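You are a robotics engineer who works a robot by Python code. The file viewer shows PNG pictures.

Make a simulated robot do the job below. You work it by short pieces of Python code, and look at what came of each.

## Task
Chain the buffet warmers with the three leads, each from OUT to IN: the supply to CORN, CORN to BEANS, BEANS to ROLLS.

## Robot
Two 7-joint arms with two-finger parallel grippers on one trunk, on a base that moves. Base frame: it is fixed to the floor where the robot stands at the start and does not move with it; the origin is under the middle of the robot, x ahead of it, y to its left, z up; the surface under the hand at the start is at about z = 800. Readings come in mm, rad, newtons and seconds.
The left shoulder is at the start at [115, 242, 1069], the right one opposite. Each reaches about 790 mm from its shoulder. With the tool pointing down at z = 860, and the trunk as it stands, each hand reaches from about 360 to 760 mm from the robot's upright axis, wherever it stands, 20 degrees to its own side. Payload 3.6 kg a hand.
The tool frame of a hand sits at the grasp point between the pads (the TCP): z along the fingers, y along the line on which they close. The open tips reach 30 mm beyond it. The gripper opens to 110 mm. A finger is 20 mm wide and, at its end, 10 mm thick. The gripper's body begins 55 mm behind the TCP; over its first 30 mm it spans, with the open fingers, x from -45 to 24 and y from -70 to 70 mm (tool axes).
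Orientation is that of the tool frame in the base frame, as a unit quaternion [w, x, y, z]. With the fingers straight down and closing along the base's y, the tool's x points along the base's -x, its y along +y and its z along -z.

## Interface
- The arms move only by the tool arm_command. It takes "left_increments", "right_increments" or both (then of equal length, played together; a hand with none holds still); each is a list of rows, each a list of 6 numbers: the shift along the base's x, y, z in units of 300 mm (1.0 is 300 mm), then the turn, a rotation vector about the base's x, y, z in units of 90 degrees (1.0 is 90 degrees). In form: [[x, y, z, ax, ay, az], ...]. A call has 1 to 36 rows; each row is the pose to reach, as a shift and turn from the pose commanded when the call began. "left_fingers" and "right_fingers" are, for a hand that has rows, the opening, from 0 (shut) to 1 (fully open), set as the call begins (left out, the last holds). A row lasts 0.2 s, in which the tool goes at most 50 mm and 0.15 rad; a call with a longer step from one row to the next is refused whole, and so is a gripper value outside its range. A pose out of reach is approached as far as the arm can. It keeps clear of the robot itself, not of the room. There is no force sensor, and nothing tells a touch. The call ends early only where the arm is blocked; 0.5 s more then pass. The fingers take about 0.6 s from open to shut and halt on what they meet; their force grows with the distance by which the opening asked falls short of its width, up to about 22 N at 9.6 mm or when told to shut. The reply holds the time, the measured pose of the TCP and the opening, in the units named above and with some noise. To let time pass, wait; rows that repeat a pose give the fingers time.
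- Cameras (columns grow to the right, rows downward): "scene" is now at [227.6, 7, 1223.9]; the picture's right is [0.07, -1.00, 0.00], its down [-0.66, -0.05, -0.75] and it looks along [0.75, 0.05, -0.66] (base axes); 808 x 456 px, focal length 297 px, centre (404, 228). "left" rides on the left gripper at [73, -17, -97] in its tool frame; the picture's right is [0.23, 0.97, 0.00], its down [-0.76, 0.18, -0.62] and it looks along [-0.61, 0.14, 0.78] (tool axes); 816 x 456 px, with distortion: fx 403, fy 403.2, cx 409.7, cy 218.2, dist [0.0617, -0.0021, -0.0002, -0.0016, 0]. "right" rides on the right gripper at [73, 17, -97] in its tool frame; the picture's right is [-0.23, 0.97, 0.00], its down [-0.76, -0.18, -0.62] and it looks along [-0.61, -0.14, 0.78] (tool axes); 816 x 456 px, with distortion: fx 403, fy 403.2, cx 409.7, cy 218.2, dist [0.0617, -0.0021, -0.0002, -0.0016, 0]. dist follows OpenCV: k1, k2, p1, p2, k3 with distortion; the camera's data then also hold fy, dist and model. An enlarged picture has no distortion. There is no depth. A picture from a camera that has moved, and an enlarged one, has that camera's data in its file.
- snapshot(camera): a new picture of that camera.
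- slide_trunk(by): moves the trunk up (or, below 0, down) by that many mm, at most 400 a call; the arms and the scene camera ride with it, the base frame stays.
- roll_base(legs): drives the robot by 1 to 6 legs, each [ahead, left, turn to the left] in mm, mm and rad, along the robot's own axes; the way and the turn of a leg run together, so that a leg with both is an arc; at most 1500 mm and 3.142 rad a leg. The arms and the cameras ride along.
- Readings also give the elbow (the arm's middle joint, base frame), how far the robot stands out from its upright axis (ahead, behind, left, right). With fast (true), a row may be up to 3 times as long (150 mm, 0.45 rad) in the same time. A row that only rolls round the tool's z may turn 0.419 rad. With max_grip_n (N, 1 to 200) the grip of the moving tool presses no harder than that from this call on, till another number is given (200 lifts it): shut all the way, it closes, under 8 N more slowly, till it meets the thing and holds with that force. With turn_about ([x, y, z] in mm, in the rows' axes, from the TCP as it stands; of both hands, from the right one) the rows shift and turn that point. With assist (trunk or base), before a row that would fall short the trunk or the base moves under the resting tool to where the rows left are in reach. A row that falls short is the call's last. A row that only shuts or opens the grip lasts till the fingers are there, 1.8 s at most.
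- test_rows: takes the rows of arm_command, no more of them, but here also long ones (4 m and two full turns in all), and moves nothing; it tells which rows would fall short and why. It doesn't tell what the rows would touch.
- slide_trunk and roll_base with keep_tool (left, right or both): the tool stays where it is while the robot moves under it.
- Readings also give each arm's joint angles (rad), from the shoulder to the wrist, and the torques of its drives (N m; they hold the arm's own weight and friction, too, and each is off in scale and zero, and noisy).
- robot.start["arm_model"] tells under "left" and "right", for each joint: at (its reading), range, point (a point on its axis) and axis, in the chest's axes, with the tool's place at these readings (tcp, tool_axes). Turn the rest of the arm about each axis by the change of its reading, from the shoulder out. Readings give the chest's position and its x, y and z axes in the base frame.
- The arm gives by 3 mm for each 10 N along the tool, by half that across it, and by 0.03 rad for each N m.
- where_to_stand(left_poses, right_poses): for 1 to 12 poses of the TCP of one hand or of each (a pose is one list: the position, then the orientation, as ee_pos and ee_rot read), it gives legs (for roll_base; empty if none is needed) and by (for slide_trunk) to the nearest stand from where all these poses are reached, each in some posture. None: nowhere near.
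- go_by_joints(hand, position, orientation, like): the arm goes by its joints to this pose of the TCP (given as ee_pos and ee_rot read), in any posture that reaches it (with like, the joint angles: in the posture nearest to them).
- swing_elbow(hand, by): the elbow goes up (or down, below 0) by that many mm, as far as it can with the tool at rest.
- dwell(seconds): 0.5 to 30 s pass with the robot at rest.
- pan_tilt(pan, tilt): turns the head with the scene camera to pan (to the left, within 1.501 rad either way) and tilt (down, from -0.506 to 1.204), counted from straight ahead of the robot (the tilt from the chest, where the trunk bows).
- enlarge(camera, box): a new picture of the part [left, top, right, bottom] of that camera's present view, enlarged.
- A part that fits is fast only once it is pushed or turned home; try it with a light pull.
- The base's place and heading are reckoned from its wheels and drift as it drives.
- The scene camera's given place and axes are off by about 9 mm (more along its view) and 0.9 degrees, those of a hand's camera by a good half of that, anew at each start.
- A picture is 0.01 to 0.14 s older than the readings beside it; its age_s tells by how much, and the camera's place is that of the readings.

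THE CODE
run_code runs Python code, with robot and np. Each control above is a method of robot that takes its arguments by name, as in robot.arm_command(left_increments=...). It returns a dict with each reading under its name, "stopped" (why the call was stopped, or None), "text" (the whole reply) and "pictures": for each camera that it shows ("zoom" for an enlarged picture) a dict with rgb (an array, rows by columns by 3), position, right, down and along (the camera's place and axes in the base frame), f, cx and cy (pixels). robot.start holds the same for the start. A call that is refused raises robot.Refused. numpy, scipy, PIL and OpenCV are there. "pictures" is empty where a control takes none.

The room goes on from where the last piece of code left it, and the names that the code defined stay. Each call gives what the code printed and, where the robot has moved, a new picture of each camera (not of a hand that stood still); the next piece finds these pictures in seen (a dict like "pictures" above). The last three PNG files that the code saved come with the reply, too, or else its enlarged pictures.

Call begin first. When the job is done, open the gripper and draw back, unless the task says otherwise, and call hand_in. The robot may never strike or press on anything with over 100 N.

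Request:
begin()

```text
The code runs in /workdir/runs/start0.
time: 0.0
left_ee_pos: [378.9, 384.0, 994.2]
left_ee_rot: [0.0, -0.002, 1.0, 0.001]
left_opening: 110.1
left_joint angles: [1.44, 1.464, -0.714, 2.218, 2.861, -2.564, 1.822]
left_joint torques: [6.91, 4.26, 6.28, -1.34, -0.03, 0.01, -0.03]
left_elbow: [174.2, 551.7, 1067.3]
right_ee_pos: [410.0, -43.2, 1097.1]
right_ee_rot: [-0.001, 0.0, 1.0, 0.0]
right_opening: 110.1
right_joint angles: [2.47, 0.365, -1.559, 1.813, -1.62, 2.03, -2.34]
right_joint torques: [12.42, 0.48, 8.23, -6.17, 0.03, -0.1, 0.21]
right_elbow: [358.1, -325.1, 1246.5]
trunk travel left (down, up): [-188.0, 576.0]
robot x, y, heading: [1.7, -1.5, 0.003]
stands out: [469.0, 270.0, 619.0, 379.0]
chest position: [96.6, -0.3, 1074.9]
chest axes: [[0.9638, 0.0, -0.2666], [0.0, 1.0, -0.0002], [0.2666, 0.0002, 0.9638]]
head pan, tilt: [0.073, 0.719]
at 0 s; pictures: scene, right, left
```

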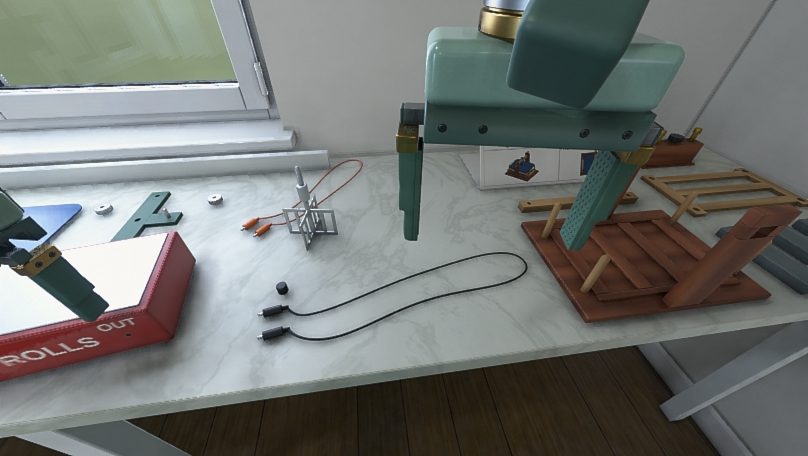

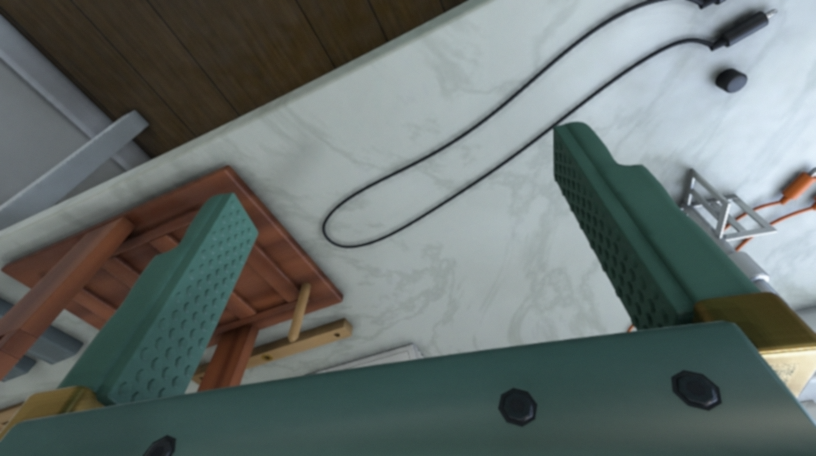

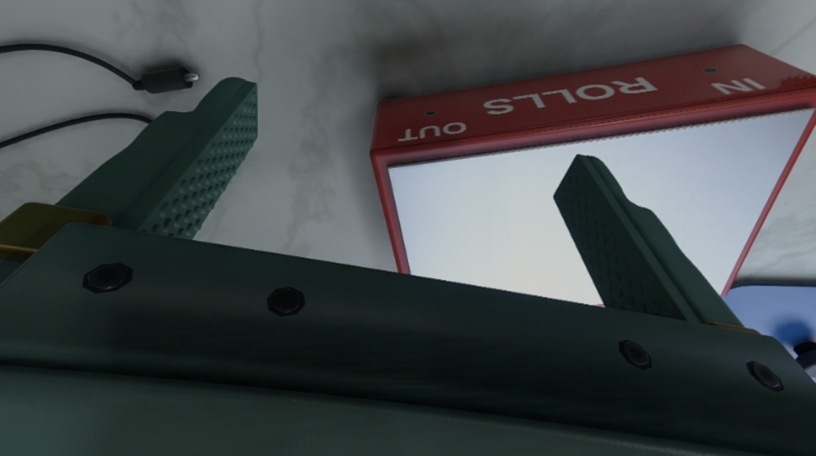

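```python
import time, json
from PIL import Image
print(robot.start.keys())
print(robot.start['arm_model'])
def save(p,name):
    Image.fromarray(np.asarray(p['rgb']).astype(np.uint8)).save(name)
ims=[]
for i,(pan,tilt) in enumerate([(0.7,0.6),(1.3,0.5),(-0.7,0.6)]):
    r=robot.pan_tilt(pan=pan,tilt=tilt)
    print(r['text'][:100], r['pictures'].keys())
    p=r['pictures'].get('scene') or robot.snapshot(camera='scene')['pictures']['scene']
    save(p,f'p{i}.png'); ims.append(p)
    print({k:v for k,v in p.items() if k!='rgb'})
```

```text
dict_keys(['stopped', 'text', 'time', 'left_ee_pos', 'left_ee_rot', 'left_opening', 'left_joint angles', 'left_joint torques', 'left_elbow', 'right_ee_pos', 'right_ee_rot', 'right_opening', 'right_joint angles', 'right_joint torques', 'right_elbow', 'trunk travel left (down, up)', 'robot x, y, heading', 'stands out', 'chest position', 'chest axes', 'head pan, tilt', 'pictures', 'arm_model'])
{'left': {'at': [1.44007, 1.46381, -0.71419, 2.21814, 2.8599, -2.56319, 1.8216], 'range': [[-1.15192, 2.96706], [-0.40143, 2.56563], [-2.56563, 2.56563], [0.03491, 2.51327], [-2.86234, 2.86234], [-2.86234, 2.86234], [-3.00197, 3.00197]], 'point': [[19.3, 173.5, 0.2], [19.3, 241.5, 0.2], [29.2, 334.6, -1.1], [74.0, 549.7, 15.3], [138.4, 511.2, 76.3], [242.1, 382.8, 181.7], [256.8, 382.8, 128.7]], 'axis': [[0.0, -1.0, -0.0002], [0.1299, -0.0001, 0.9915], [-0.1058, -0.9943, 0.0137], [0.6598, -0.0805, -0.7471], [-0.5296, 0.6555, -0.5384], [-0.942, 0.2141, 0.2583], [-0.2667, 0.0, 0.9638]], 'slides': [False, False, False, False, False, False, False], 'tcp': [292.8, 382.8, -1.4], 'tool_axes': [[-0.9638, -0.001, -0.2667], [-0.0009, 1.0, -0.0003], [0.2667, 0.0, -0.9638]]}, 'right': {'at': [2.46877, 0.36477, -1.55875, 1.81252, -1.61897, 2.02912, -2.34118],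 'range': [[-1.15192, 2.96706], [-0.40143, 2.56563], [-2.56563, 2.56563], [0.03491, 2.51327], [-2.86234, 2.86234], [-2.86234, 2.86234], [-3.00197, 3.00197]], 'point': [[19.3, -173.9, 0.1], [19.3, -241.9, 0.1], [73.8, -275.3, 68.5], [207.0, -326.0, 236.5], [231.2, -238.1, 268.7], [244.3, -43.7, 289.0], [259.0, -43.7, 236.0]], 'axis': [[0.0, -1.0, -0.0002], [0.7825, 0.0001, -0.6227], [0.5818, -0.3568, 0.7309], [-0.7851, -0.0114, 0.6193], [0.0671, 0.9924, 0.1034], [-0.4662, 0.603, -0.6473], [0.2659, 0.0002, -0.964]], 'slides': [False, False, False, False, False, False, False], 'tcp': [294.9, -43.7, 105.8], 'tool_axes': [[-0.964, -0.0003, -0.2659], [-0.0003, 1.0, 0.0001], [0.2659, 0.0002, -0.964]]}}
time: 1.4
left_ee_pos: [379.0, 383.8, 994.4]
left_ee_rot: [-0.001, -0.002, 1.0, 0.001]
left_opening: dict_keys([])
{'position': array([ 209.7,   64. , 1235.5]), 'right': array([ 6.449e-01, -7.643e-01, -2.000e-04]), 'down': array([-0.4317, -0.364 , -0.8253]), 'along': array([ 0.6307,  0.5323, -0.5646]), 'f': 296.7, 'cx': 404.0, 'cy': 228.0, 'age_s': 0.074}
time: 2.8
left_ee_pos: [379.0, 383.8, 994.4]
left_ee_rot: [-0.001, -0.002, 1.0, 0.001]
left_opening: dict_keys([])
{'position': array([ 161.3,   98.7, 1245.5]), 'right': array([ 9.637e-01, -2.669e-01, -5.000e-04]), 'down': array([-0.1284, -0.462 , -0.8775]), 'along': array([ 0.234 ,  0.8458, -0.4795]), 'f': 296.7, 'cx': 404.0, 'cy': 228.0, 'age_s': 0.072}
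time: 5.2
left_ee_pos: [379.0, 383.7, 994.4]
left_ee_rot: [-0.001, -0.002, 1.0, 0.001]
left_opening: dict_keys([])
{'position': array([ 209.8,  -63.3, 1235.2]), 'right': array([-6.422e-01, -7.666e-01,  5.000e-04]), 'down': array([-0.4345,  0.3635, -0.8241]), 'along': array([ 0.6315, -0.5294, -0.5665]), 'f': 296.7, 'cx': 404.0, 'cy': 228.0, 'age_s': 0.1}
at 5 s; pictures: scene, p0.png, p1.png, p2.png
```

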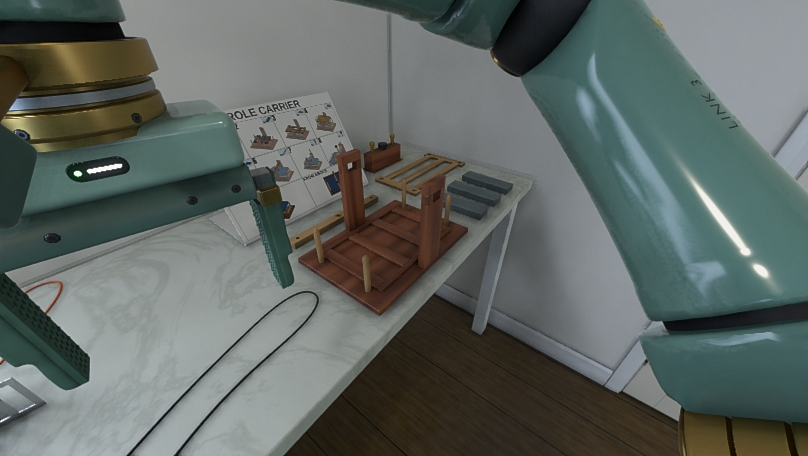

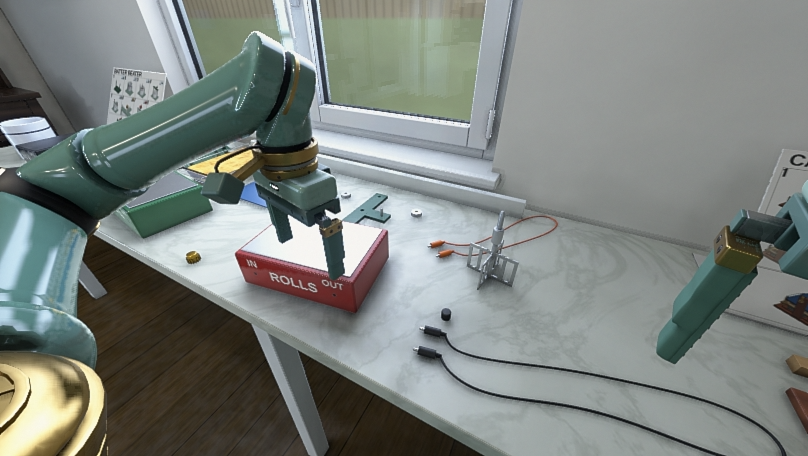

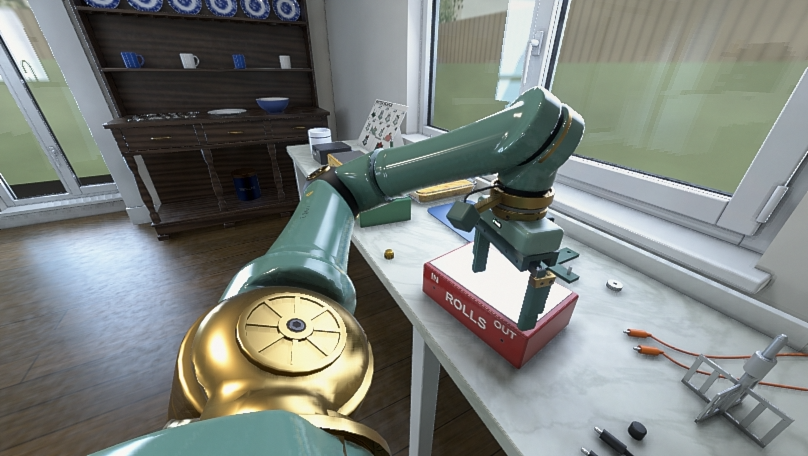

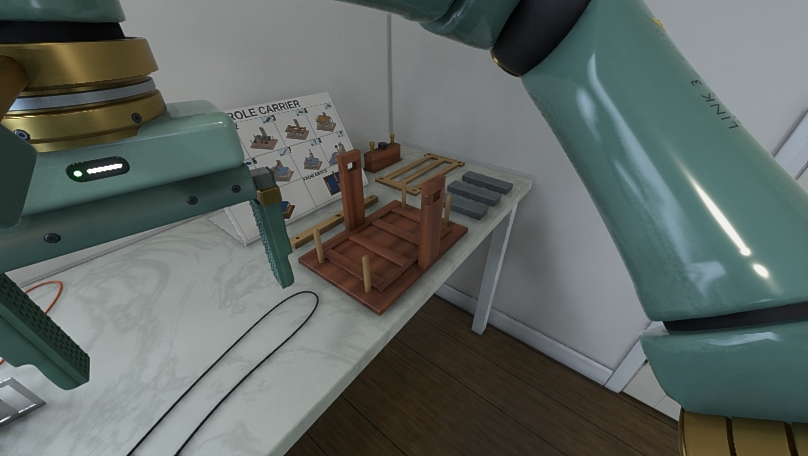

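```python
import cv2
from scipy.spatial.transform import Rotation as Rot
np.set_printoptions(precision=3,suppress=True,linewidth=160)
def ray(p,u,v):
    if 'dist' in p and p['dist'] is not None:
        K=np.array([[p['f'],0,p['cx']],[0,p.get('fy',p['f']),p['cy']],[0,0,1.]])
        x,y=cv2.undistortPoints(np.array([[[u,v]]],float),K,np.array(p['dist'],float))[0,0]
    else:
        x=(u-p['cx'])/p['f']; y=(v-p['cy'])/p['f']
    d=np.array(p['along'])+x*np.array(p['right'])+y*np.array(p['down'])
    return np.array(p['position'],float), d/np.linalg.norm(d)
def onz(p,u,v,z=800):
    o,d=ray(p,u,v); return o+d*(z-o[2])/d[2]
def proj(p,X):
    X=np.array(X,float)-p['position']
    c=np.array([X@p['right'],X@p['down'],X@p['along']])
    if 'dist' in p and p['dist'] is not None:
        K=np.array([[p['f'],0,p['cx']],[0,p.get('fy',p['f']),p['cy']],[0,0,1.]])
        return cv2.projectPoints(c[None],np.zeros(3),np.zeros(3),K,np.array(p['dist'],float))[0][0,0]
    return np.array([p['cx']+p['f']*c[0]/c[2],p['cy']+p['f']*c[1]/c[2]])
def tri(obs):
    A=np.zeros((3,3));b=np.zeros(3)
    for p,u,v in obs:
        o,d=ray(p,u,v);M=np.eye(3)-np.outer(d,d);A+=M;b+=M@o
    X=np.linalg.solve(A,b)
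    res=[np.linalg.norm(np.cross(X-ray(p,u,v)[0],ray(p,u,v)[1])) for p,u,v in obs]
    return X,np.array(res)
s0=robot.start['pictures']['scene']
print({k:v for k,v in robot.start['pictures']['left'].items() if k!='rgb'})
for uv in [(0,427),(400,372),(800,316),(275,312),(275,333),(525,265),(330,160),(165,340),(0,380)]: print(uv,onz(s0,*uv))
for uv in [(100,228),(250,318),(480,456),(355,312),(243,280),(143,238),(213,210)]: print(uv,onz(ims[0],*uv))
for uv in [(287,147),(355,240),(520,455),(360,228),(410,220),(320,163)]: print(uv,onz(ims[1],*uv))
r=robot.slide_trunk(by=250); print(r['text'])
r=robot.pan_tilt(pan=1.0,tilt=0.6)
```

```text
{'position': array([ 306.9,  366.1, 1091.5]), 'right': array([-0.227,  0.974, -0.   ]), 'down': array([0.762, 0.177, 0.623]), 'along': array([ 0.607,  0.141, -0.782]), 'f': 403.0, 'cx': 409.7, 'cy': 218.2, 'fy': 403.2, 'dist': array([ 0.062, -0.002, -0.   , -0.002,  0.   ]), 'model': 'radial', 'age_s': 0.078}
(0, 427) [303.788 509.804 800.   ]
(400, 372) [405.344  25.561 800.   ]
(800, 316) [ 540.875 -613.042  800.   ]
(275, 312) [485.993 237.698 800.   ]
(275, 333) [449.82  222.874 800.   ]
(525, 265) [ 620.125 -194.442  800.   ]
(330, 160) [995.135 280.686 800.   ]
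(165, 340) [426.499 384.445 800.   ]
(0, 380) [354.745 570.211 800.   ]
(100, 228) [ 186.5   1078.996  800.   ]
(250, 318) [297.896 501.504 800.   ]
(480, 456) [378.309  84.636 800.   ]
(355, 312) [429.012 367.058 800.   ]
(243, 280) [335.654 606.424 800.   ]
(143, 238) [245.619 940.801 800.   ]
(213, 210) [414.358 949.896 800.   ]
(287, 147) [ -44.909 2100.354  800.   ]
(355, 240) [221.563 852.459 800.   ]
(520, 455) [359.671 248.863 800.   ]
(360, 228) [245.94  921.428 800.   ]
(410, 220) [412.417 932.196 800.   ]
(320, 163) [ 144.686 1685.353  800.   ]
time: 8.9
left_ee_pos: [379.3, 384.2, 1243.0]
left_ee_rot: [0.0, -0.002, 1.0, 0.0]
left_opening: 110.1
left_joint angles: [1.67, 1.292, -1.248, 1.955, 2.669, -2.445, 1.637]
left_joint torques: [10.29, -0.4, 7.23, -0.91, 0.05, -0.06, 0.01]
left_elbow: [152.4, 533.4, 1337.8]
right_ee_pos: [410.7, -44.2, 1345.7]
right_ee_rot: [-0.001, -0.001, 1.0, 0.002]
right_opening: 110.1
right_joint angles: [2.264, 0.295, -1.724, 1.541, -1.621, 2.0, -2.587]
right_joint torques: [14.58, 0.39, 8.68, -6.13, 0.09, 0.0, 0.23]
right_elbow: [285.7, -306.2, 1500.1]
trunk travel left (down, up): [-438.0, 326.0]
robot x, y, heading: [1.8, -1.5, 0.003]
stands out: [467.0, 270.0, 603.0, 370.0]
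chest position: [19.8, 0.3, 1322.5]
chest axes: [[0.9985, 0.0, -0.0542], [0.0, 1.0, -0.0001], [0.0542, 0.0001, 0.9985]]
head pan, tilt: [-0.698, 0.602]
at 11 s; pictures: scene, right, left
```

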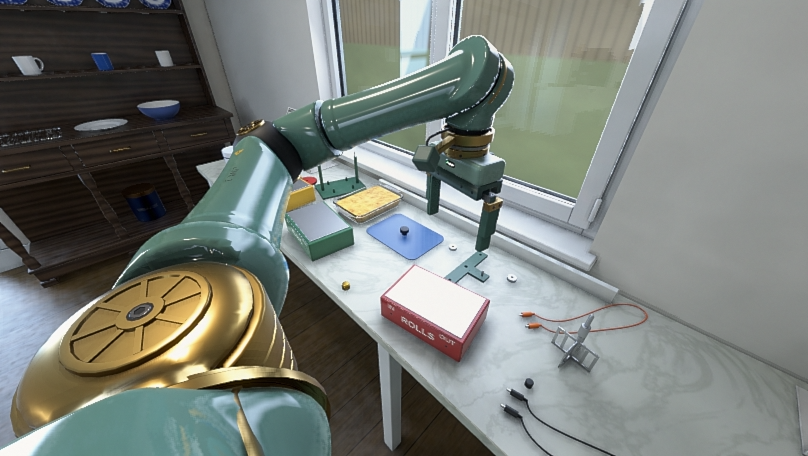

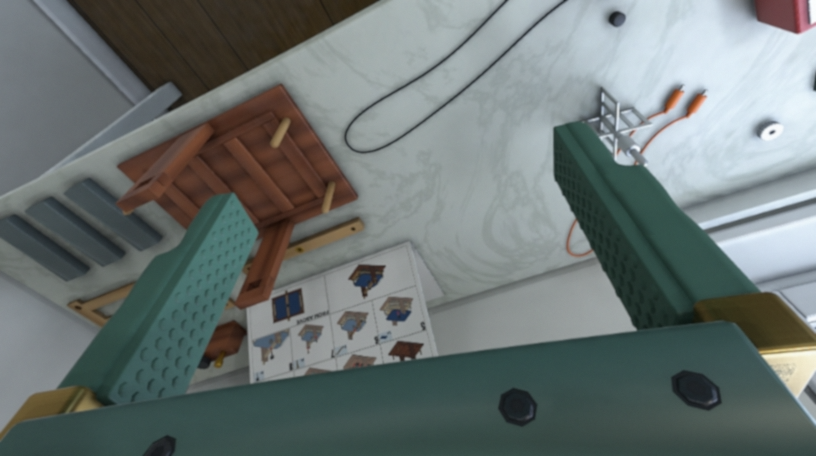

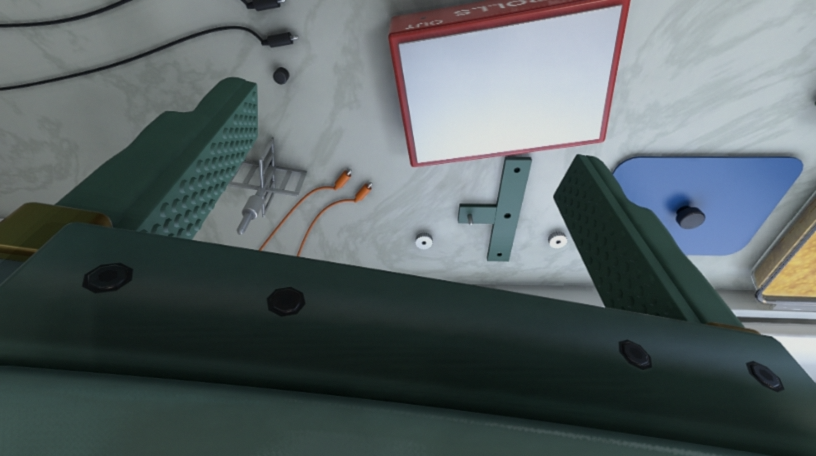

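```python
r=robot.roll_base(legs=[[-60,0,0],[0,0,0.205],[0,900,0]]); print(r['text'])
r=robot.pan_tilt(pan=0.0,tilt=0.8)
a=robot.snapshot(camera='scene')['pictures']['scene']; save(a,'p0.png')
r=robot.pan_tilt(pan=0.7,tilt=0.7)
b=robot.snapshot(camera='scene')['pictures']['scene']; save(b,'p1.png')
```

```text
time: 18.7
left_ee_pos: [26.3, 1350.4, 1244.4]
left_ee_rot: [0.001, -0.109, 0.994, 0.0]
left_opening: 110.1
left_joint angles: [1.67, 1.292, -1.248, 1.957, 2.67, -2.445, 1.637]
left_joint torques: [9.67, -0.37, 7.11, -0.77, -0.02, 0.01, -0.03]
left_elbow: [-229.4, 1448.6, 1336.0]
right_ee_pos: [148.3, 939.3, 1347.5]
right_ee_rot: [0.0, -0.11, 0.994, 0.0]
right_opening: 110.1
right_joint angles: [2.267, 0.291, -1.726, 1.538, -1.623, 2.005, -2.588]
right_joint torques: [14.11, 0.76, 8.19, -6.05, -0.01, -0.09, 0.21]
right_elbow: [86.2, 660.9, 1499.1]
trunk travel left (down, up): [-436.0, 327.0]
robot x, y, heading: [-264.9, 893.1, 0.216]
stands out: [466.0, 317.0, 604.0, 368.0]
chest position: [-241.1, 898.4, 1322.2]
chest axes: [[0.9747, 0.2171, -0.0537], [-0.2175, 0.9761, -0.0008], [0.0523, 0.0125, 0.9986]]
head pan, tilt: [1.0, 0.602]
at 22 s; pictures: scene, right, left, p0.png, p1.png
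```

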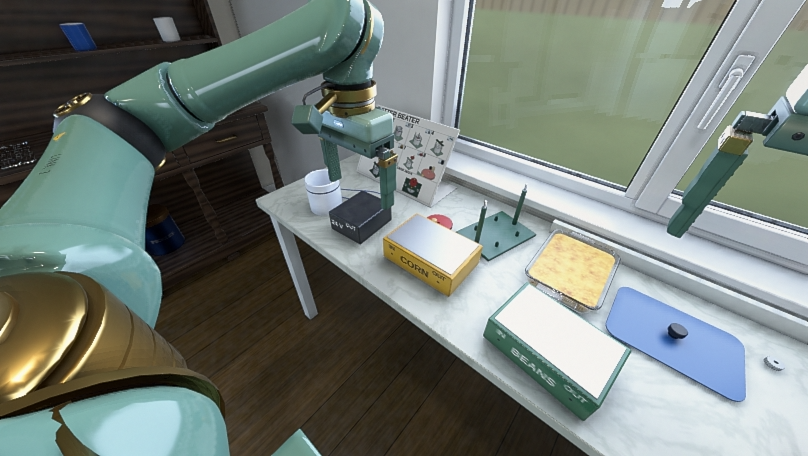

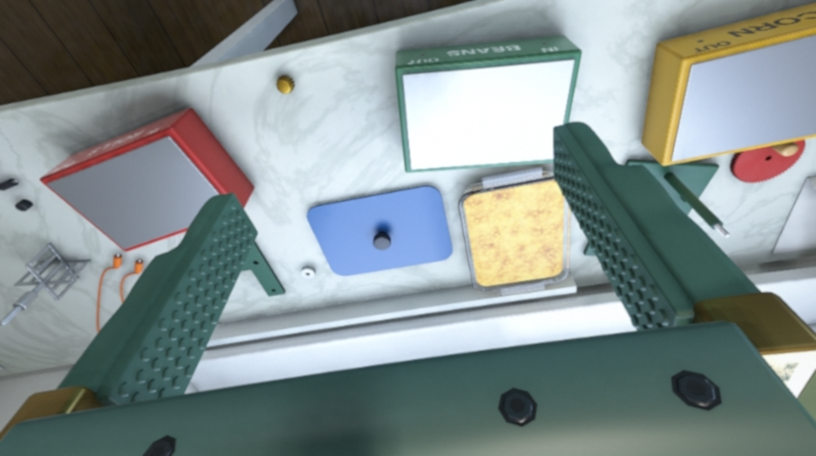

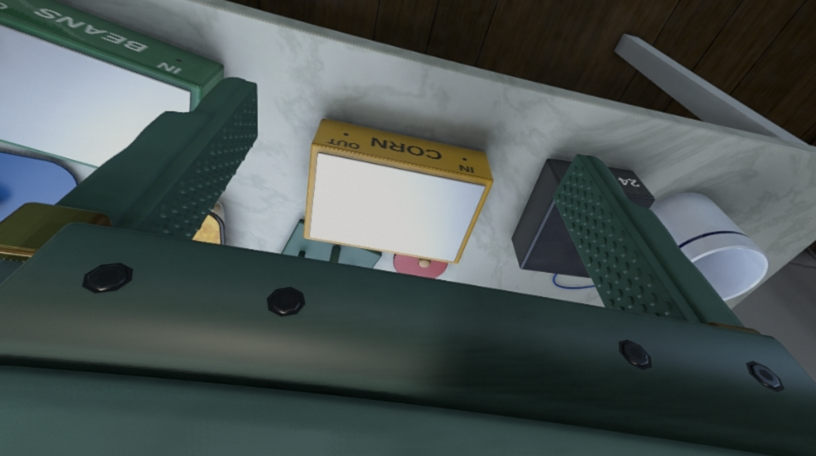

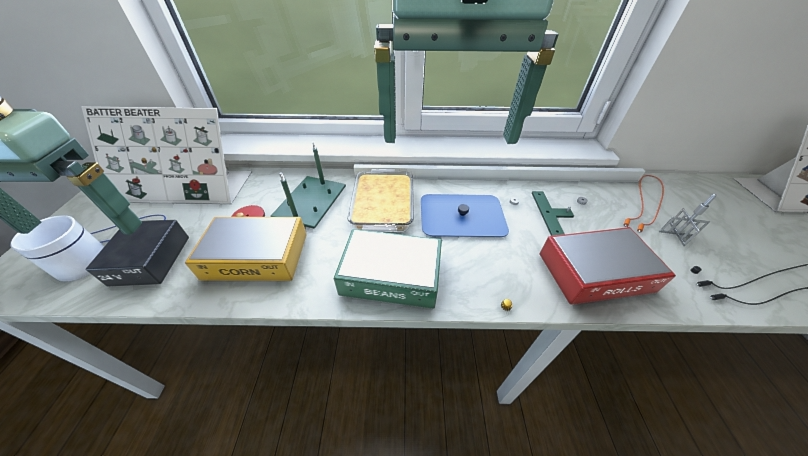

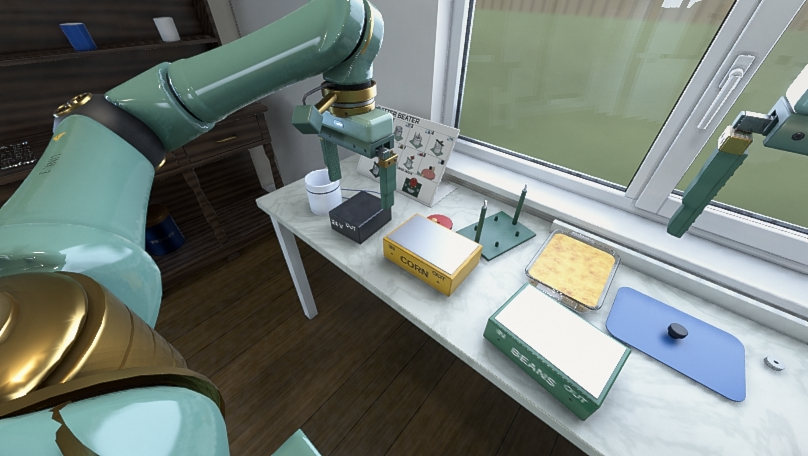

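```python
for n,uv in dict(supOUT=(133,280),cornIN=(207,275),cornOUT=(273,275),beansIN=(350,292),beansOUT=(419,300),rollsIN=(597,300),rollsOUT=(651,292)).items(): print(n,onz(a,*uv,z=825))
for uv in [(0,317),(400,325),(800,333)]: print(onz(a,*uv))
r=robot.roll_base(legs=[[0,500,0]]); print(r['text'])
r=robot.pan_tilt(pan=0.0,tilt=0.8)
c=robot.snapshot(camera='scene')['pictures']['scene']; save(c,'p0.png')
z=robot.enlarge(camera='scene',box=[150,130,450,330])['pictures']['zoom']; save(z,'p1.png'); print({k:v for k,v in z.items() if k!='rgb'}, z['rgb'].shape)
```

```text
supOUT [ 137.708 1701.099  825.   ]
cornIN [ 193.231 1524.305  825.   ]
cornOUT [ 231.05  1354.885  825.   ]
beansIN [ 226.281 1139.606  825.   ]
beansOUT [241.718 966.468 825.   ]
rollsIN [336.97  539.745 825.   ]
rollsOUT [390.847 402.377 825.   ]
[ -12.43  1957.846  800.   ]
[ 180.132 1000.279  800.   ]
[365.235  79.805 800.   ]
time: 25.7
left_ee_pos: [-81.4, 1830.0, 1243.7]
left_ee_rot: [0.001, -0.11, 0.994, 0.001]
left_opening: 110.1
left_joint angles: [1.67, 1.292, -1.248, 1.957, 2.67, -2.445, 1.637]
left_joint torques: [10.23, -0.49, 6.94, -0.79, -0.04, -0.09, 0.0]
left_elbow: [-337.4, 1926.5, 1333.4]
right_ee_pos: [41.5, 1420.4, 1348.3]
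right_ee_rot: [0.0, -0.11, 0.994, 0.0]
right_opening: 110.1
right_joint angles: [2.267, 0.291, -1.726, 1.538, -1.623, 2.005, -2.588]
right_joint torques: [13.68, 0.73, 8.35, -5.8, 0.04, -0.18, 0.21]
right_elbow: [-18.8, 1142.6, 1501.2]
trunk travel left (down, up): [-436.0, 327.0]
robot x, y, heading: [-366.9, 1375.4, 0.221]
stands out: [466.0, 317.0, 602.0, 370.0]
chest position: [-349.0, 1377.8, 1322.9]
chest axes: [[0.9745, 0.2178, -0.0537], [-0.218, 0.9759, 0.0007], [0.0526, 0.011, 0.9986]]
head pan, tilt: [0.698, 0.702]
{'position': array([-245.3, 1401.7, 1470.8]), 'right': array([ 0.22 , -0.976,  0.   ]), 'down': array([-0.699, -0.158, -0.698]), 'along': array([ 0.681,  0.153, -0.716]), 'f': 676.5, 'cx': 641.1, 'cy': 223.4, 'age_s': 0.074} (456, 808, 3)
at 27 s; pictures: scene, right, left, p0.png, p1.png
```

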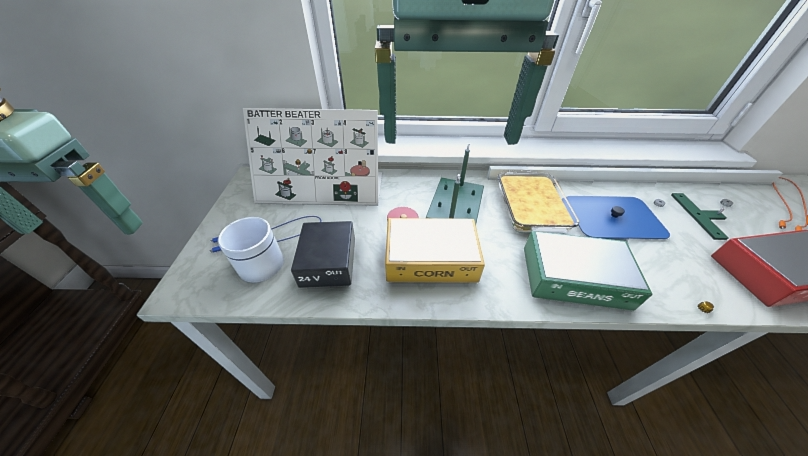

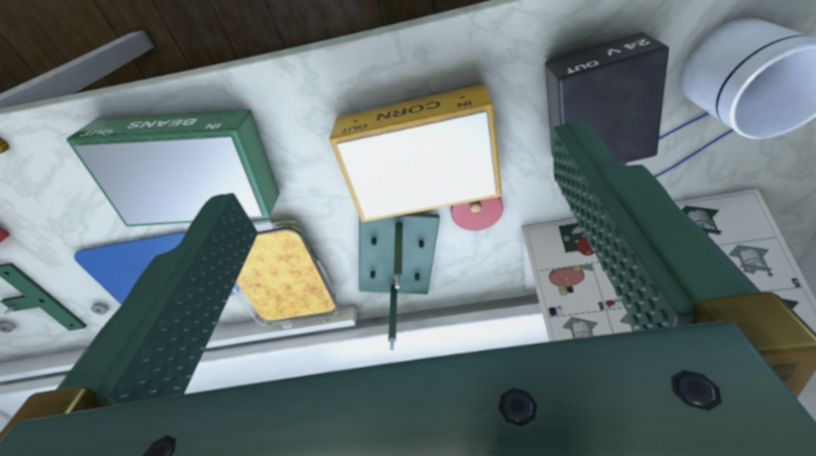

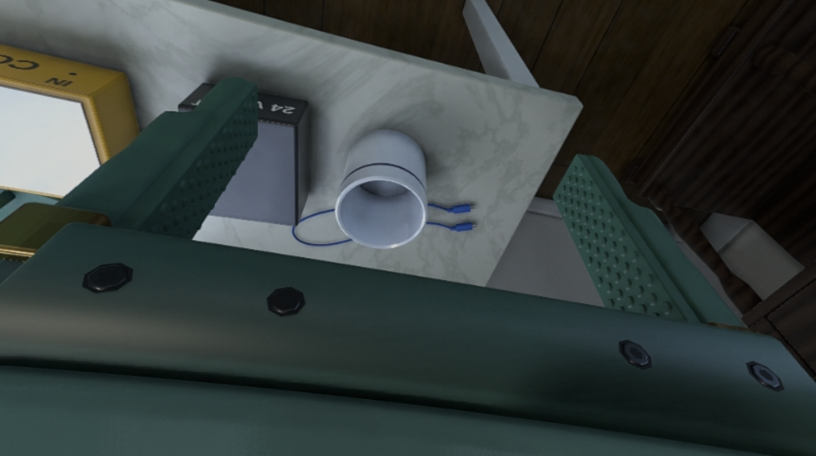

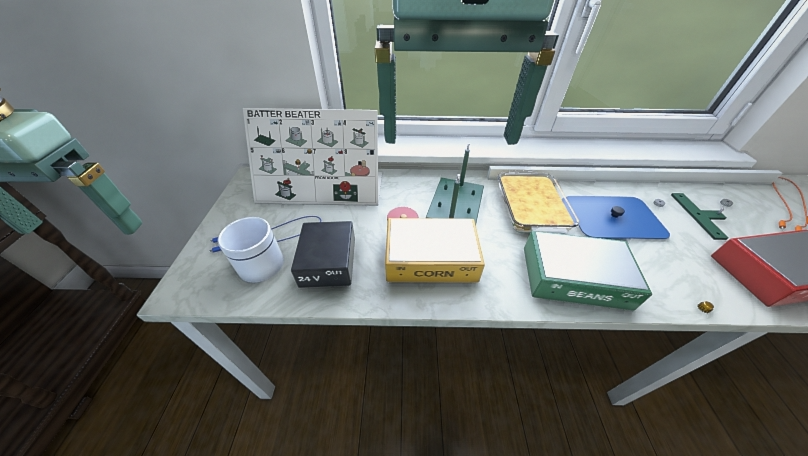

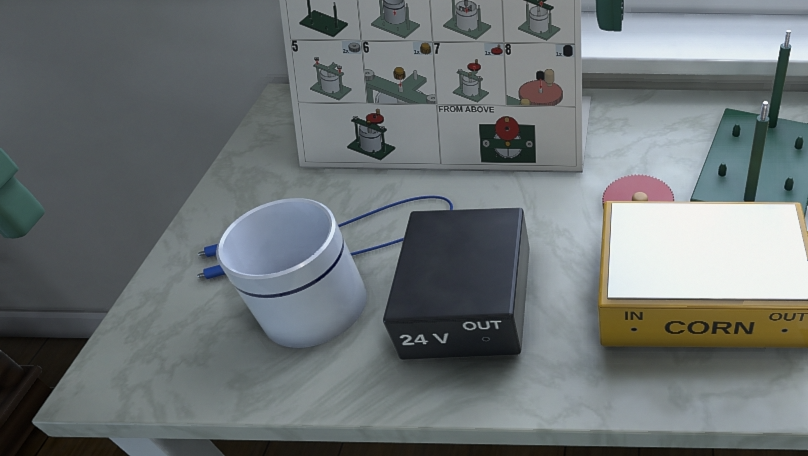

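```python
def length(p,pts,z=803):
    P=np.array([onz(p,*q,z=z) for q in pts]); return np.linalg.norm(np.diff(P,axis=0),axis=1).sum(),P
L=seen['left']
print('blue',length(L,[(472,207),(448,209),(428,204),(335,209),(305,217),(293,232),(305,244),(350,241),(425,223),(450,227),(472,226)]))
print('orange',length(s0,[(243,229),(258,219),(278,215),(315,190),(335,166),(352,159),(362,163),(355,178),(325,200),(290,222),(270,225),(255,236)]))
print('black',length(s0,[(260,314),(283,307),(305,315),(345,303),(400,280),(460,259),(505,252),(526,264),(518,278),(480,289),(420,302),(370,324),(320,340),(288,330),(260,337)]))
print('pot base',onz(z,305,345),onz(z,366,300), 'table corners',onz(c,138,315),onz(c,240,167))
r=robot.pan_tilt(pan=1.4,tilt=0.9)
d=robot.snapshot(camera='scene')['pictures']['scene']
for uv in [(75,420),(130,320),(110,278),(150,278)]: print(onz(c,*uv,z=0))
robot.enlarge(camera='left',box=[400,170,536,246])
```

```text
blue (np.float64(666.55013817684), array([[ 171.471, 2068.519,  803.   ],
       [ 192.685, 2034.503,  803.   ],
       [ 198.109, 1999.45 ,  803.   ],
       [ 275.78 , 1863.917,  803.   ],
       [ 314.301, 1823.966,  803.   ],
       [ 355.956, 1815.004,  803.   ],
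       [ 374.362, 1842.006,  803.   ],
       [ 332.468, 1911.889,  803.   ],
       [ 236.646, 2013.638,  803.   ],
       [ 225.584, 2056.898,  803.   ],
       [ 206.89 , 2090.094,  803.   ]]))
orange (np.float64(803.2402535060578), array([[ 677.605,  385.765,  803.   ],
       [ 712.606,  368.584,  803.   ],
       [ 729.717,  329.716,  803.   ],
       [ 834.406,  276.111,  803.   ],
       [ 956.537,  255.633,  803.   ],
       [1000.323,  216.1  ,  803.   ],
       [ 979.054,  182.676,  803.   ],
       [ 897.83 ,  186.807,  803.   ],
       [ 794.197,  239.331,  803.   ],
       [ 707.692,  293.744,  803.   ],
       [ 694.62 ,  333.485,  803.   ],
       [ 658.089,  350.209,  803.   ]]))
black (np.float64(1002.3134512101374), array([[ 478.784,  258.771,  803.   ],
       [ 494.336,  226.674,  803.   ],
       [ 482.301,  185.623,  803.   ],
       [ 509.475,  126.37 ,  803.   ],
       [ 564.56 ,   38.809,  803.   ],
       [ 623.828,  -71.97 ,  803.   ],
       [ 649.13 , -161.642,  803.   ],
       [ 620.044, -195.485,  803.   ],
       [ 584.666, -173.169,  803.   ],
       [ 554.994, -101.878,  803.   ],
       [ 520.598,    1.532,  803.   ],
       [ 474.028,   78.564,  803.   ],
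       [ 442.119,  149.32 ,  803.   ],
       [ 454.591,  203.31 ,  803.   ],
       [ 440.207,  241.412,  803.   ]]))
pot base [ 110.157 1887.552  800.   ] [ 186.811 1850.554  800.   ] table corners [ -42.126 2116.759  800.   ] [ 577.857 2250.536  800.   ]
[-264.138 2828.698    0.   ]
[ 166.656 2987.067    0.   ]
[ 363.754 3330.123    0.   ]
[ 416.    3098.194    0.   ]
at 29 s; pictures: scene, 025_zoom.png
```

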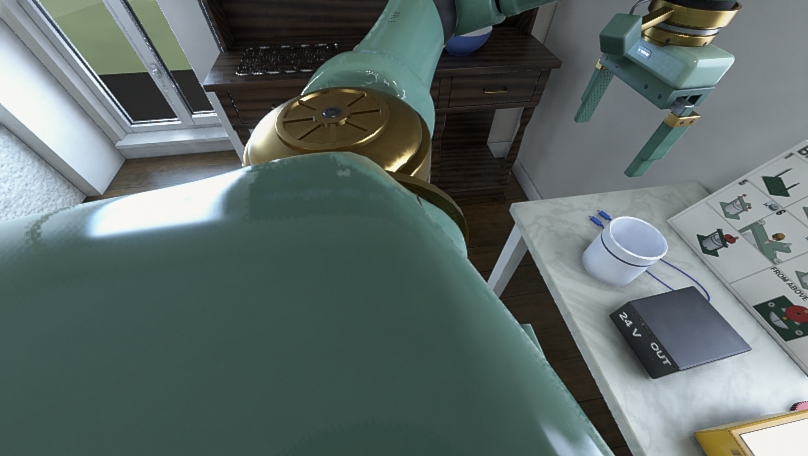

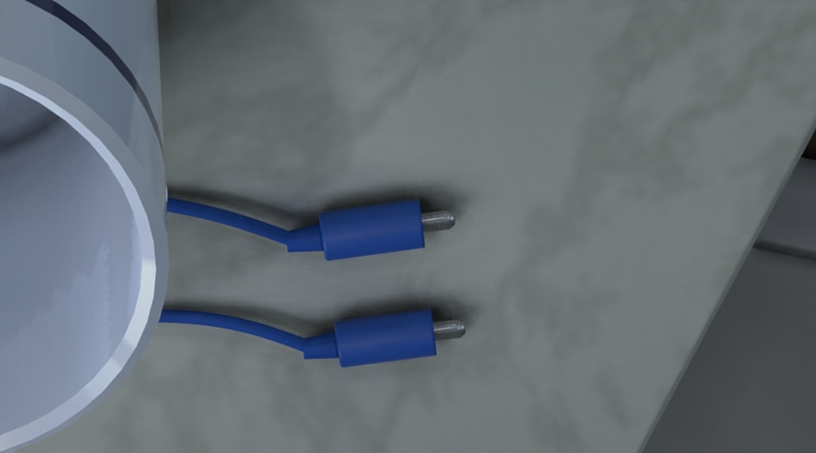

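```python
import datetime; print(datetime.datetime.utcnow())
S={}
def upd(r):
    for k,v in r.items():
        if k not in('pictures','text'): S[k]=v
    return r
def q2R(q): return Rot.from_quat([q[1],q[2],q[3],q[0]]).as_matrix()
def R2q(R):
    q=Rot.from_matrix(R).as_quat(); return [float(q[3]),float(q[0]),float(q[1]),float(q[2])]
def pose(h,r=None):
    r=r or S; return np.array(r[h+'_ee_pos'],float), q2R(r[h+'_ee_rot'])
DOWN=np.diag([-1.,1,-1])
def Rz(a): return Rot.from_rotvec([0,0,a]).as_matrix()
def Ry(a): return Rot.from_rotvec([0,a,0]).as_matrix()
def Rx(a): return Rot.from_rotvec([a,0,0]).as_matrix()
def ori(yaw,pitch=0,roll=0): # pitch>0: fingers lean forward (toward yaw direction)
    return Rz(yaw)@Ry(-pitch)@Rx(roll)@DOWN
def rf(x,y,z):
    X,Y,H=S['robot x, y, heading']; return np.array([X+x*np.cos(H)-y*np.sin(H),Y+x*np.sin(H)+y*np.cos(H),z])
def torf(P):
    X,Y,H=S['robot x, y, heading']; return Rz(-H)@(np.array(P,float)-[X,Y,0])
def hd(): return S['robot x, y, heading'][2]
def snap(cam):
    r=upd(robot.snapshot(camera=cam)); p=r['pictures'][cam]; p['r']={k:v for k,v in r.items() if k not in('pictures','text')}; p['cam']=cam; return p
def zoom(cam,cx,cy,f=4):
    w=(808 if cam=='scene' else 816)/f; h=456/f
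    W=808 if cam=='scene' else 816
    l=min(max(cx-w/2,0),W-w); t=min(max(cy-h/2,0),456-h)
    r=upd(robot.enlarge(camera=cam,box=[int(round(l)),int(round(t)),int(round(l+w)),int(round(t+h))])); p=r['pictures']['zoom']; p['r']={k:v for k,v in r.items() if k not in('pictures','text')}; p['cam']=cam; return p
def mkrows(tg,step=40,astep=0.13,n=None):
    # tg: {hand:(P,R)}
    D={}
    N=1
    for h,(P,R) in tg.items():
        P0,R0=pose(h)
        dp=np.zeros(3) if P is None else np.array(P,float)-P0
        w=np.zeros(3) if R is None else Rot.from_matrix(R@R0.T).as_rotvec()
        D[h]=(dp,w); N=max(N,int(np.ceil(np.linalg.norm(dp)/step)),int(np.ceil(np.linalg.norm(w)/astep)))
    if n: N=max(N,n)
    return {h+'_increments':[[*map(float,dp*i/N/300),*map(float,w*i/N/(np.pi/2))] for i in range(1,N+1)] for h,(dp,w) in D.items()}
def move(tg,step=40,astep=0.13,n=None,quiet=False,**kw):
    rows=mkrows(tg,step,astep,n)
    N=len(next(iter(rows.values())))
    while N>35:
        r=upd(robot.arm_command(**{k:v[:30] for k,v in rows.items()},**kw))
        if r['stopped']: print('STOPPED',r['stopped']); return r
        rows=mkrows(tg,step,astep); N=len(next(iter(rows.values())))
    r=upd(robot.arm_command(**{k:v+[v[-1]] for k,v in rows.items()},**kw))
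    if r['stopped']: print('STOPPED',r['stopped'])
    if not quiet:
        for h,(P,R) in tg.items():
            P1,R1=pose(h)
            print(h,'rf',torf(P1),'err',None if P is None else P1-P, None if R is None else round(Rot.from_matrix(R1@R.T).magnitude(),4),'open',S[h+'_opening'],'q',S[h+'_joint angles'],'elb',torf(S[h+'_elbow']))
    return r
def test(tg):
    r=robot.test_rows(**mkrows(tg,step=60,astep=0.2)); print(r['text']); return r
def shift(h,d,n=1,hold=1,**kw):
    d=np.array(d,float); rows=[[*map(float,d*i/n/300),0,0,0] for i in range(1,n+1)]; rows+= [rows[-1]]*hold
    r=upd(robot.arm_command(**{h+'_increments':rows},**kw))
    if r['stopped']: print('STOPPED',r['stopped'])
    return r
def grip(h,mm,rows=4,**kw):
    r=upd(robot.arm_command(**{h+'_increments':[[0]*6]*rows,h+'_fingers':float(mm/110)},**kw)); print(h,'opening',S[h+'_opening']); return r
def roll(legs,**kw):
    r=upd(robot.roll_base(legs=legs,**kw)); print('base',S['robot x, y, heading'],r['stopped'],S['stands out']); return r
def trunk(by,**kw):
    r=upd(robot.slide_trunk(by=by,**kw)); print('trunk',S['trunk travel left (down, up)'],r['stopped'],S['stands out'],torf(S['chest position'])); return r
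def look(pan,tilt): return upd(robot.pan_tilt(pan=pan,tilt=tilt))
p=snap('left'); print(p['r'])
P=[];
for i in range(8):
    p=snap('left'); P.append(list(p['r']['left_ee_pos'])+list(p['r']['left_ee_rot'])+list(p['position'])+list(p['along'])+list(p['r']['robot x, y, heading']))
P=np.array(P); np.set_printoptions(precision=4); print(P); print(P.std(0)); np.set_printoptions(precision=3)
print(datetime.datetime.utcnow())
```

```text
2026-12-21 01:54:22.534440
{'stopped': None, 'taken': ''}
Traceback (most recent call last):
  File "code6", line 73, in <module>
    p=snap('left'); P.append(list(p['r']['left_ee_pos'])+list(p['r']['left_ee_rot'])+list(p['position'])+list(p['along'])+list(p['r']['robot x, y, heading']))
                                  ~~~~~~^^^^^^^^^^^^^^^
KeyError: 'left_ee_pos'
at 29 s; pictures: none, as the robot has not moved
```

```python
P=[];
for i in range(6):
    upd(robot.dwell(seconds=0.5)); p=snap('left'); P.append(list(S['left_ee_pos'])+list(S['left_ee_rot'])+list(p['position'])+list(p['along'])+list(S['robot x, y, heading']))
P=np.array(P); np.set_printoptions(precision=4,linewidth=220); print(P); print(P.std(0)); np.set_printoptions(precision=3)
for h in ('left','right'):
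    p=snap(h); P0,R0=pose(h)
    print(R0.T@(p['position']-P0), R0.T@p['right'],R0.T@p['down'],R0.T@p['along'])
print(type(S['left_ee_pos']))
```

```text
[[ -81.7    1829.3    1244.5       0.001    -0.11      0.994     0.     -149.5    1798.9    1342.3       0.5624    0.2701   -0.7815 -366.9    1375.2       0.221 ]
 [ -81.7    1829.3    1244.5       0.001    -0.11      0.994     0.     -149.5    1798.9    1342.3       0.5624    0.2701   -0.7815 -366.9    1375.2       0.221 ]
 [ -81.7    1829.3    1244.5       0.001    -0.11      0.994     0.     -149.5    1798.9    1342.3       0.5624    0.2701   -0.7815 -366.9    1375.2       0.221 ]
 [ -81.7    1829.3    1244.5       0.001    -0.11      0.994     0.     -149.5    1798.9    1342.3       0.5624    0.2701   -0.7815 -366.9    1375.2       0.221 ]
 [ -81.7    1829.3    1244.5       0.001    -0.11      0.994     0.     -149.5    1798.9    1342.3       0.5624    0.2701   -0.7815 -366.9    1375.2       0.221 ]
 [ -81.7    1829.3    1244.5       0.001    -0.11      0.994     0.     -149.5    1798.9    1342.3       0.5624    0.2701   -0.7815 -366.9    1375.2       0.221 ]]
[0. 0. 0. 0. 0. 0. 0. 0. 0. 0. 0. 0. 0. 0. 0. 0.]
[ 72.612 -14.861 -97.941] [0.229 0.974 0.002] [-0.762  0.18  -0.622] [-0.606  0.141  0.783]
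[ 71.986  13.978 -96.8  ] [-0.225  0.974  0.002] [-0.763 -0.175 -0.623] [-0.606 -0.142  0.783]
<class 'list'>
at 32 s; pictures: scene
```

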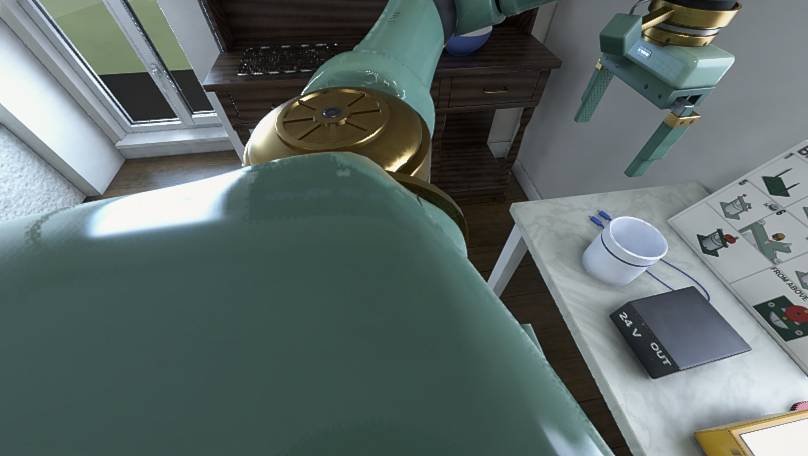

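```python
look(0,0.85)
roll([[40,130,-0.02]])
trunk(-200)
for h in ('left','right'): print(torf(pose(h)[0]),S[h+'_joint angles'])
tg={'left':(rf(480,150,1000),ori(hd())),'right':(rf(480,-180,1000),ori(hd()))}
test(tg)
```

```text
base [-354.8, 1515.0, 0.196] None [466.0, 324.0, 602.0, 370.0]
trunk [-236.0, 527.0] None [468.0, 324.0, 616.0, 377.0] [  74.428   -1.014 1123.5  ]
[ 375.95   382.814 1045.   ] [1.799, 1.438, -1.173, 2.155, 2.761, -2.459, 1.712]
[ 406.414  -43.481 1146.8  ] [2.419, 0.351, -1.607, 1.747, -1.621, 2.018, -2.405]
every row is in reach
at 39 s; pictures: scene, right, left
```

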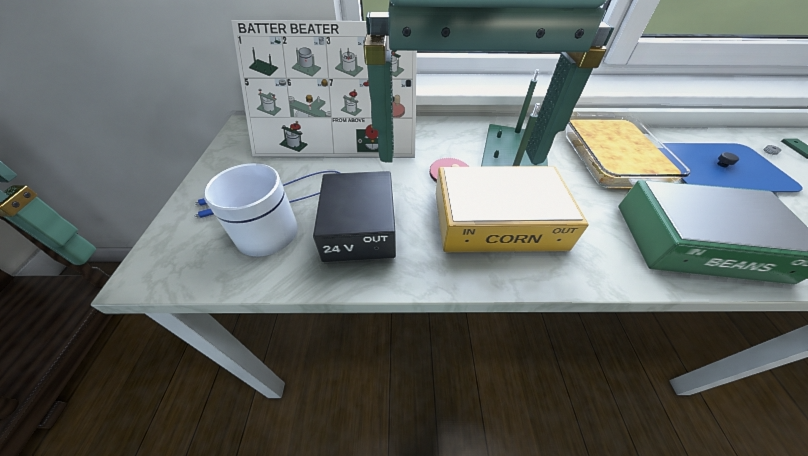

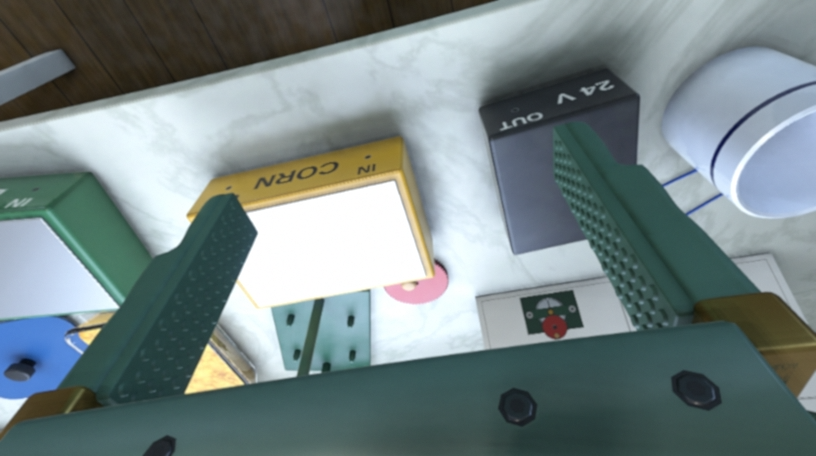

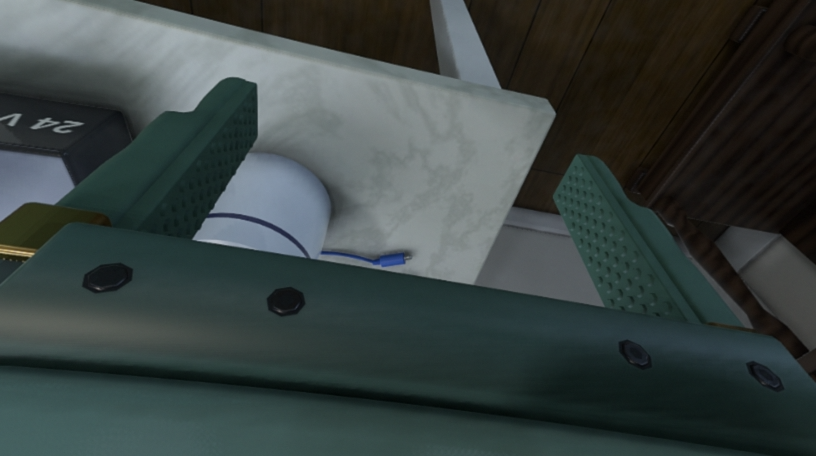

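```python
AM=robot.start['arm_model']
def fk_chest(h,q,pts=False):
    m=AM[h]; R=np.eye(3); t=np.zeros(3); J=[]
    for i in range(7):
        a=np.array(m['axis'][i],float);a/=np.linalg.norm(a); p=np.array(m['point'][i],float)
        J.append((R@p+t,R@a))
        Ri=Rot.from_rotvec(a*(q[i]-m['at'][i])).as_matrix()
        t=t+R@(p-Ri@p); R=R@Ri
    P=R@np.array(m['tcp'])+t; T=R@np.array(m['tool_axes']).T
    return (P,T,J) if pts else (P,T)
def chest(r=None):
    r=r or S; return np.array(r['chest position'],float), np.array(r['chest axes'],float).T
def fk(h,q,r=None):
    c,C=chest(r); P,T=fk_chest(h,q); return c+C@P, C@T
from scipy.optimize import least_squares
def ik(h,P,R,q0,w=2.0):
    c,C=chest(); Pc=C.T@(P-c); Rc=C.T@R; rg=np.array(AM[h]['range'])
    def f(q):
        p,T=fk_chest(h,q); return np.r_[p-Pc,300*Rot.from_matrix(T@Rc.T).as_rotvec(),w*(q-q0)]
    s=least_squares(f,np.clip(q0,rg[:,0]+.02,rg[:,1]-.02),bounds=(rg[:,0]+.01,rg[:,1]-.01))
    return s.x,np.linalg.norm(s.fun[:6])
def joints_rf(h,q):
    c,C=chest(); return np.array([torf(c+C@p) for p,a in fk_chest(h,q,True)[2]])
move(tg)
for h in ('left','right'):
    P,T=fk(h,S[h+'_joint angles']); print(P-pose(h)[0]); print(joints_rf(h,S[h+'_joint angles']))
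```

```text
left rf [ 481.002  149.386 1000.6  ] err [ 1.202 -0.407  0.6  ] 0.0037 open 110.1 q [1.77, 0.637, -1.321, 1.868, 2.449, -2.265, 2.056] elb [ 359.15   406.031 1121.   ]
right rf [ 482.245 -179.146  999.8  ] err [ 2.136  1.275 -0.2  ] 0.0031 open 110.1 q [2.183, 0.716, -1.847, 1.888, -1.84, 1.777, -2.576] elb [ 331.54  -425.718 1211.2  ]
[-1.625 -0.86   0.007]
[[  91.829  172.028 1118.304]
 [  91.642  240.027 1118.297]
 [ 166.745  295.942 1117.303]
 [ 358.885  403.676 1122.027]
 [ 415.874  329.067 1145.169]
 [ 478.762  149.265 1190.603]
 [ 478.923  149.142 1135.6  ]]
[-1.058 -0.901  0.219]
[[  92.783 -175.37  1118.241]
 [  92.977 -243.37  1118.246]
 [ 158.221 -304.627 1145.715]
 [ 330.336 -426.303 1209.782]
 [ 395.924 -355.261 1208.927]
 [ 480.951 -179.783 1190.085]
 [ 481.03  -179.807 1135.082]]
at 42 s; pictures: scene, right, left
```

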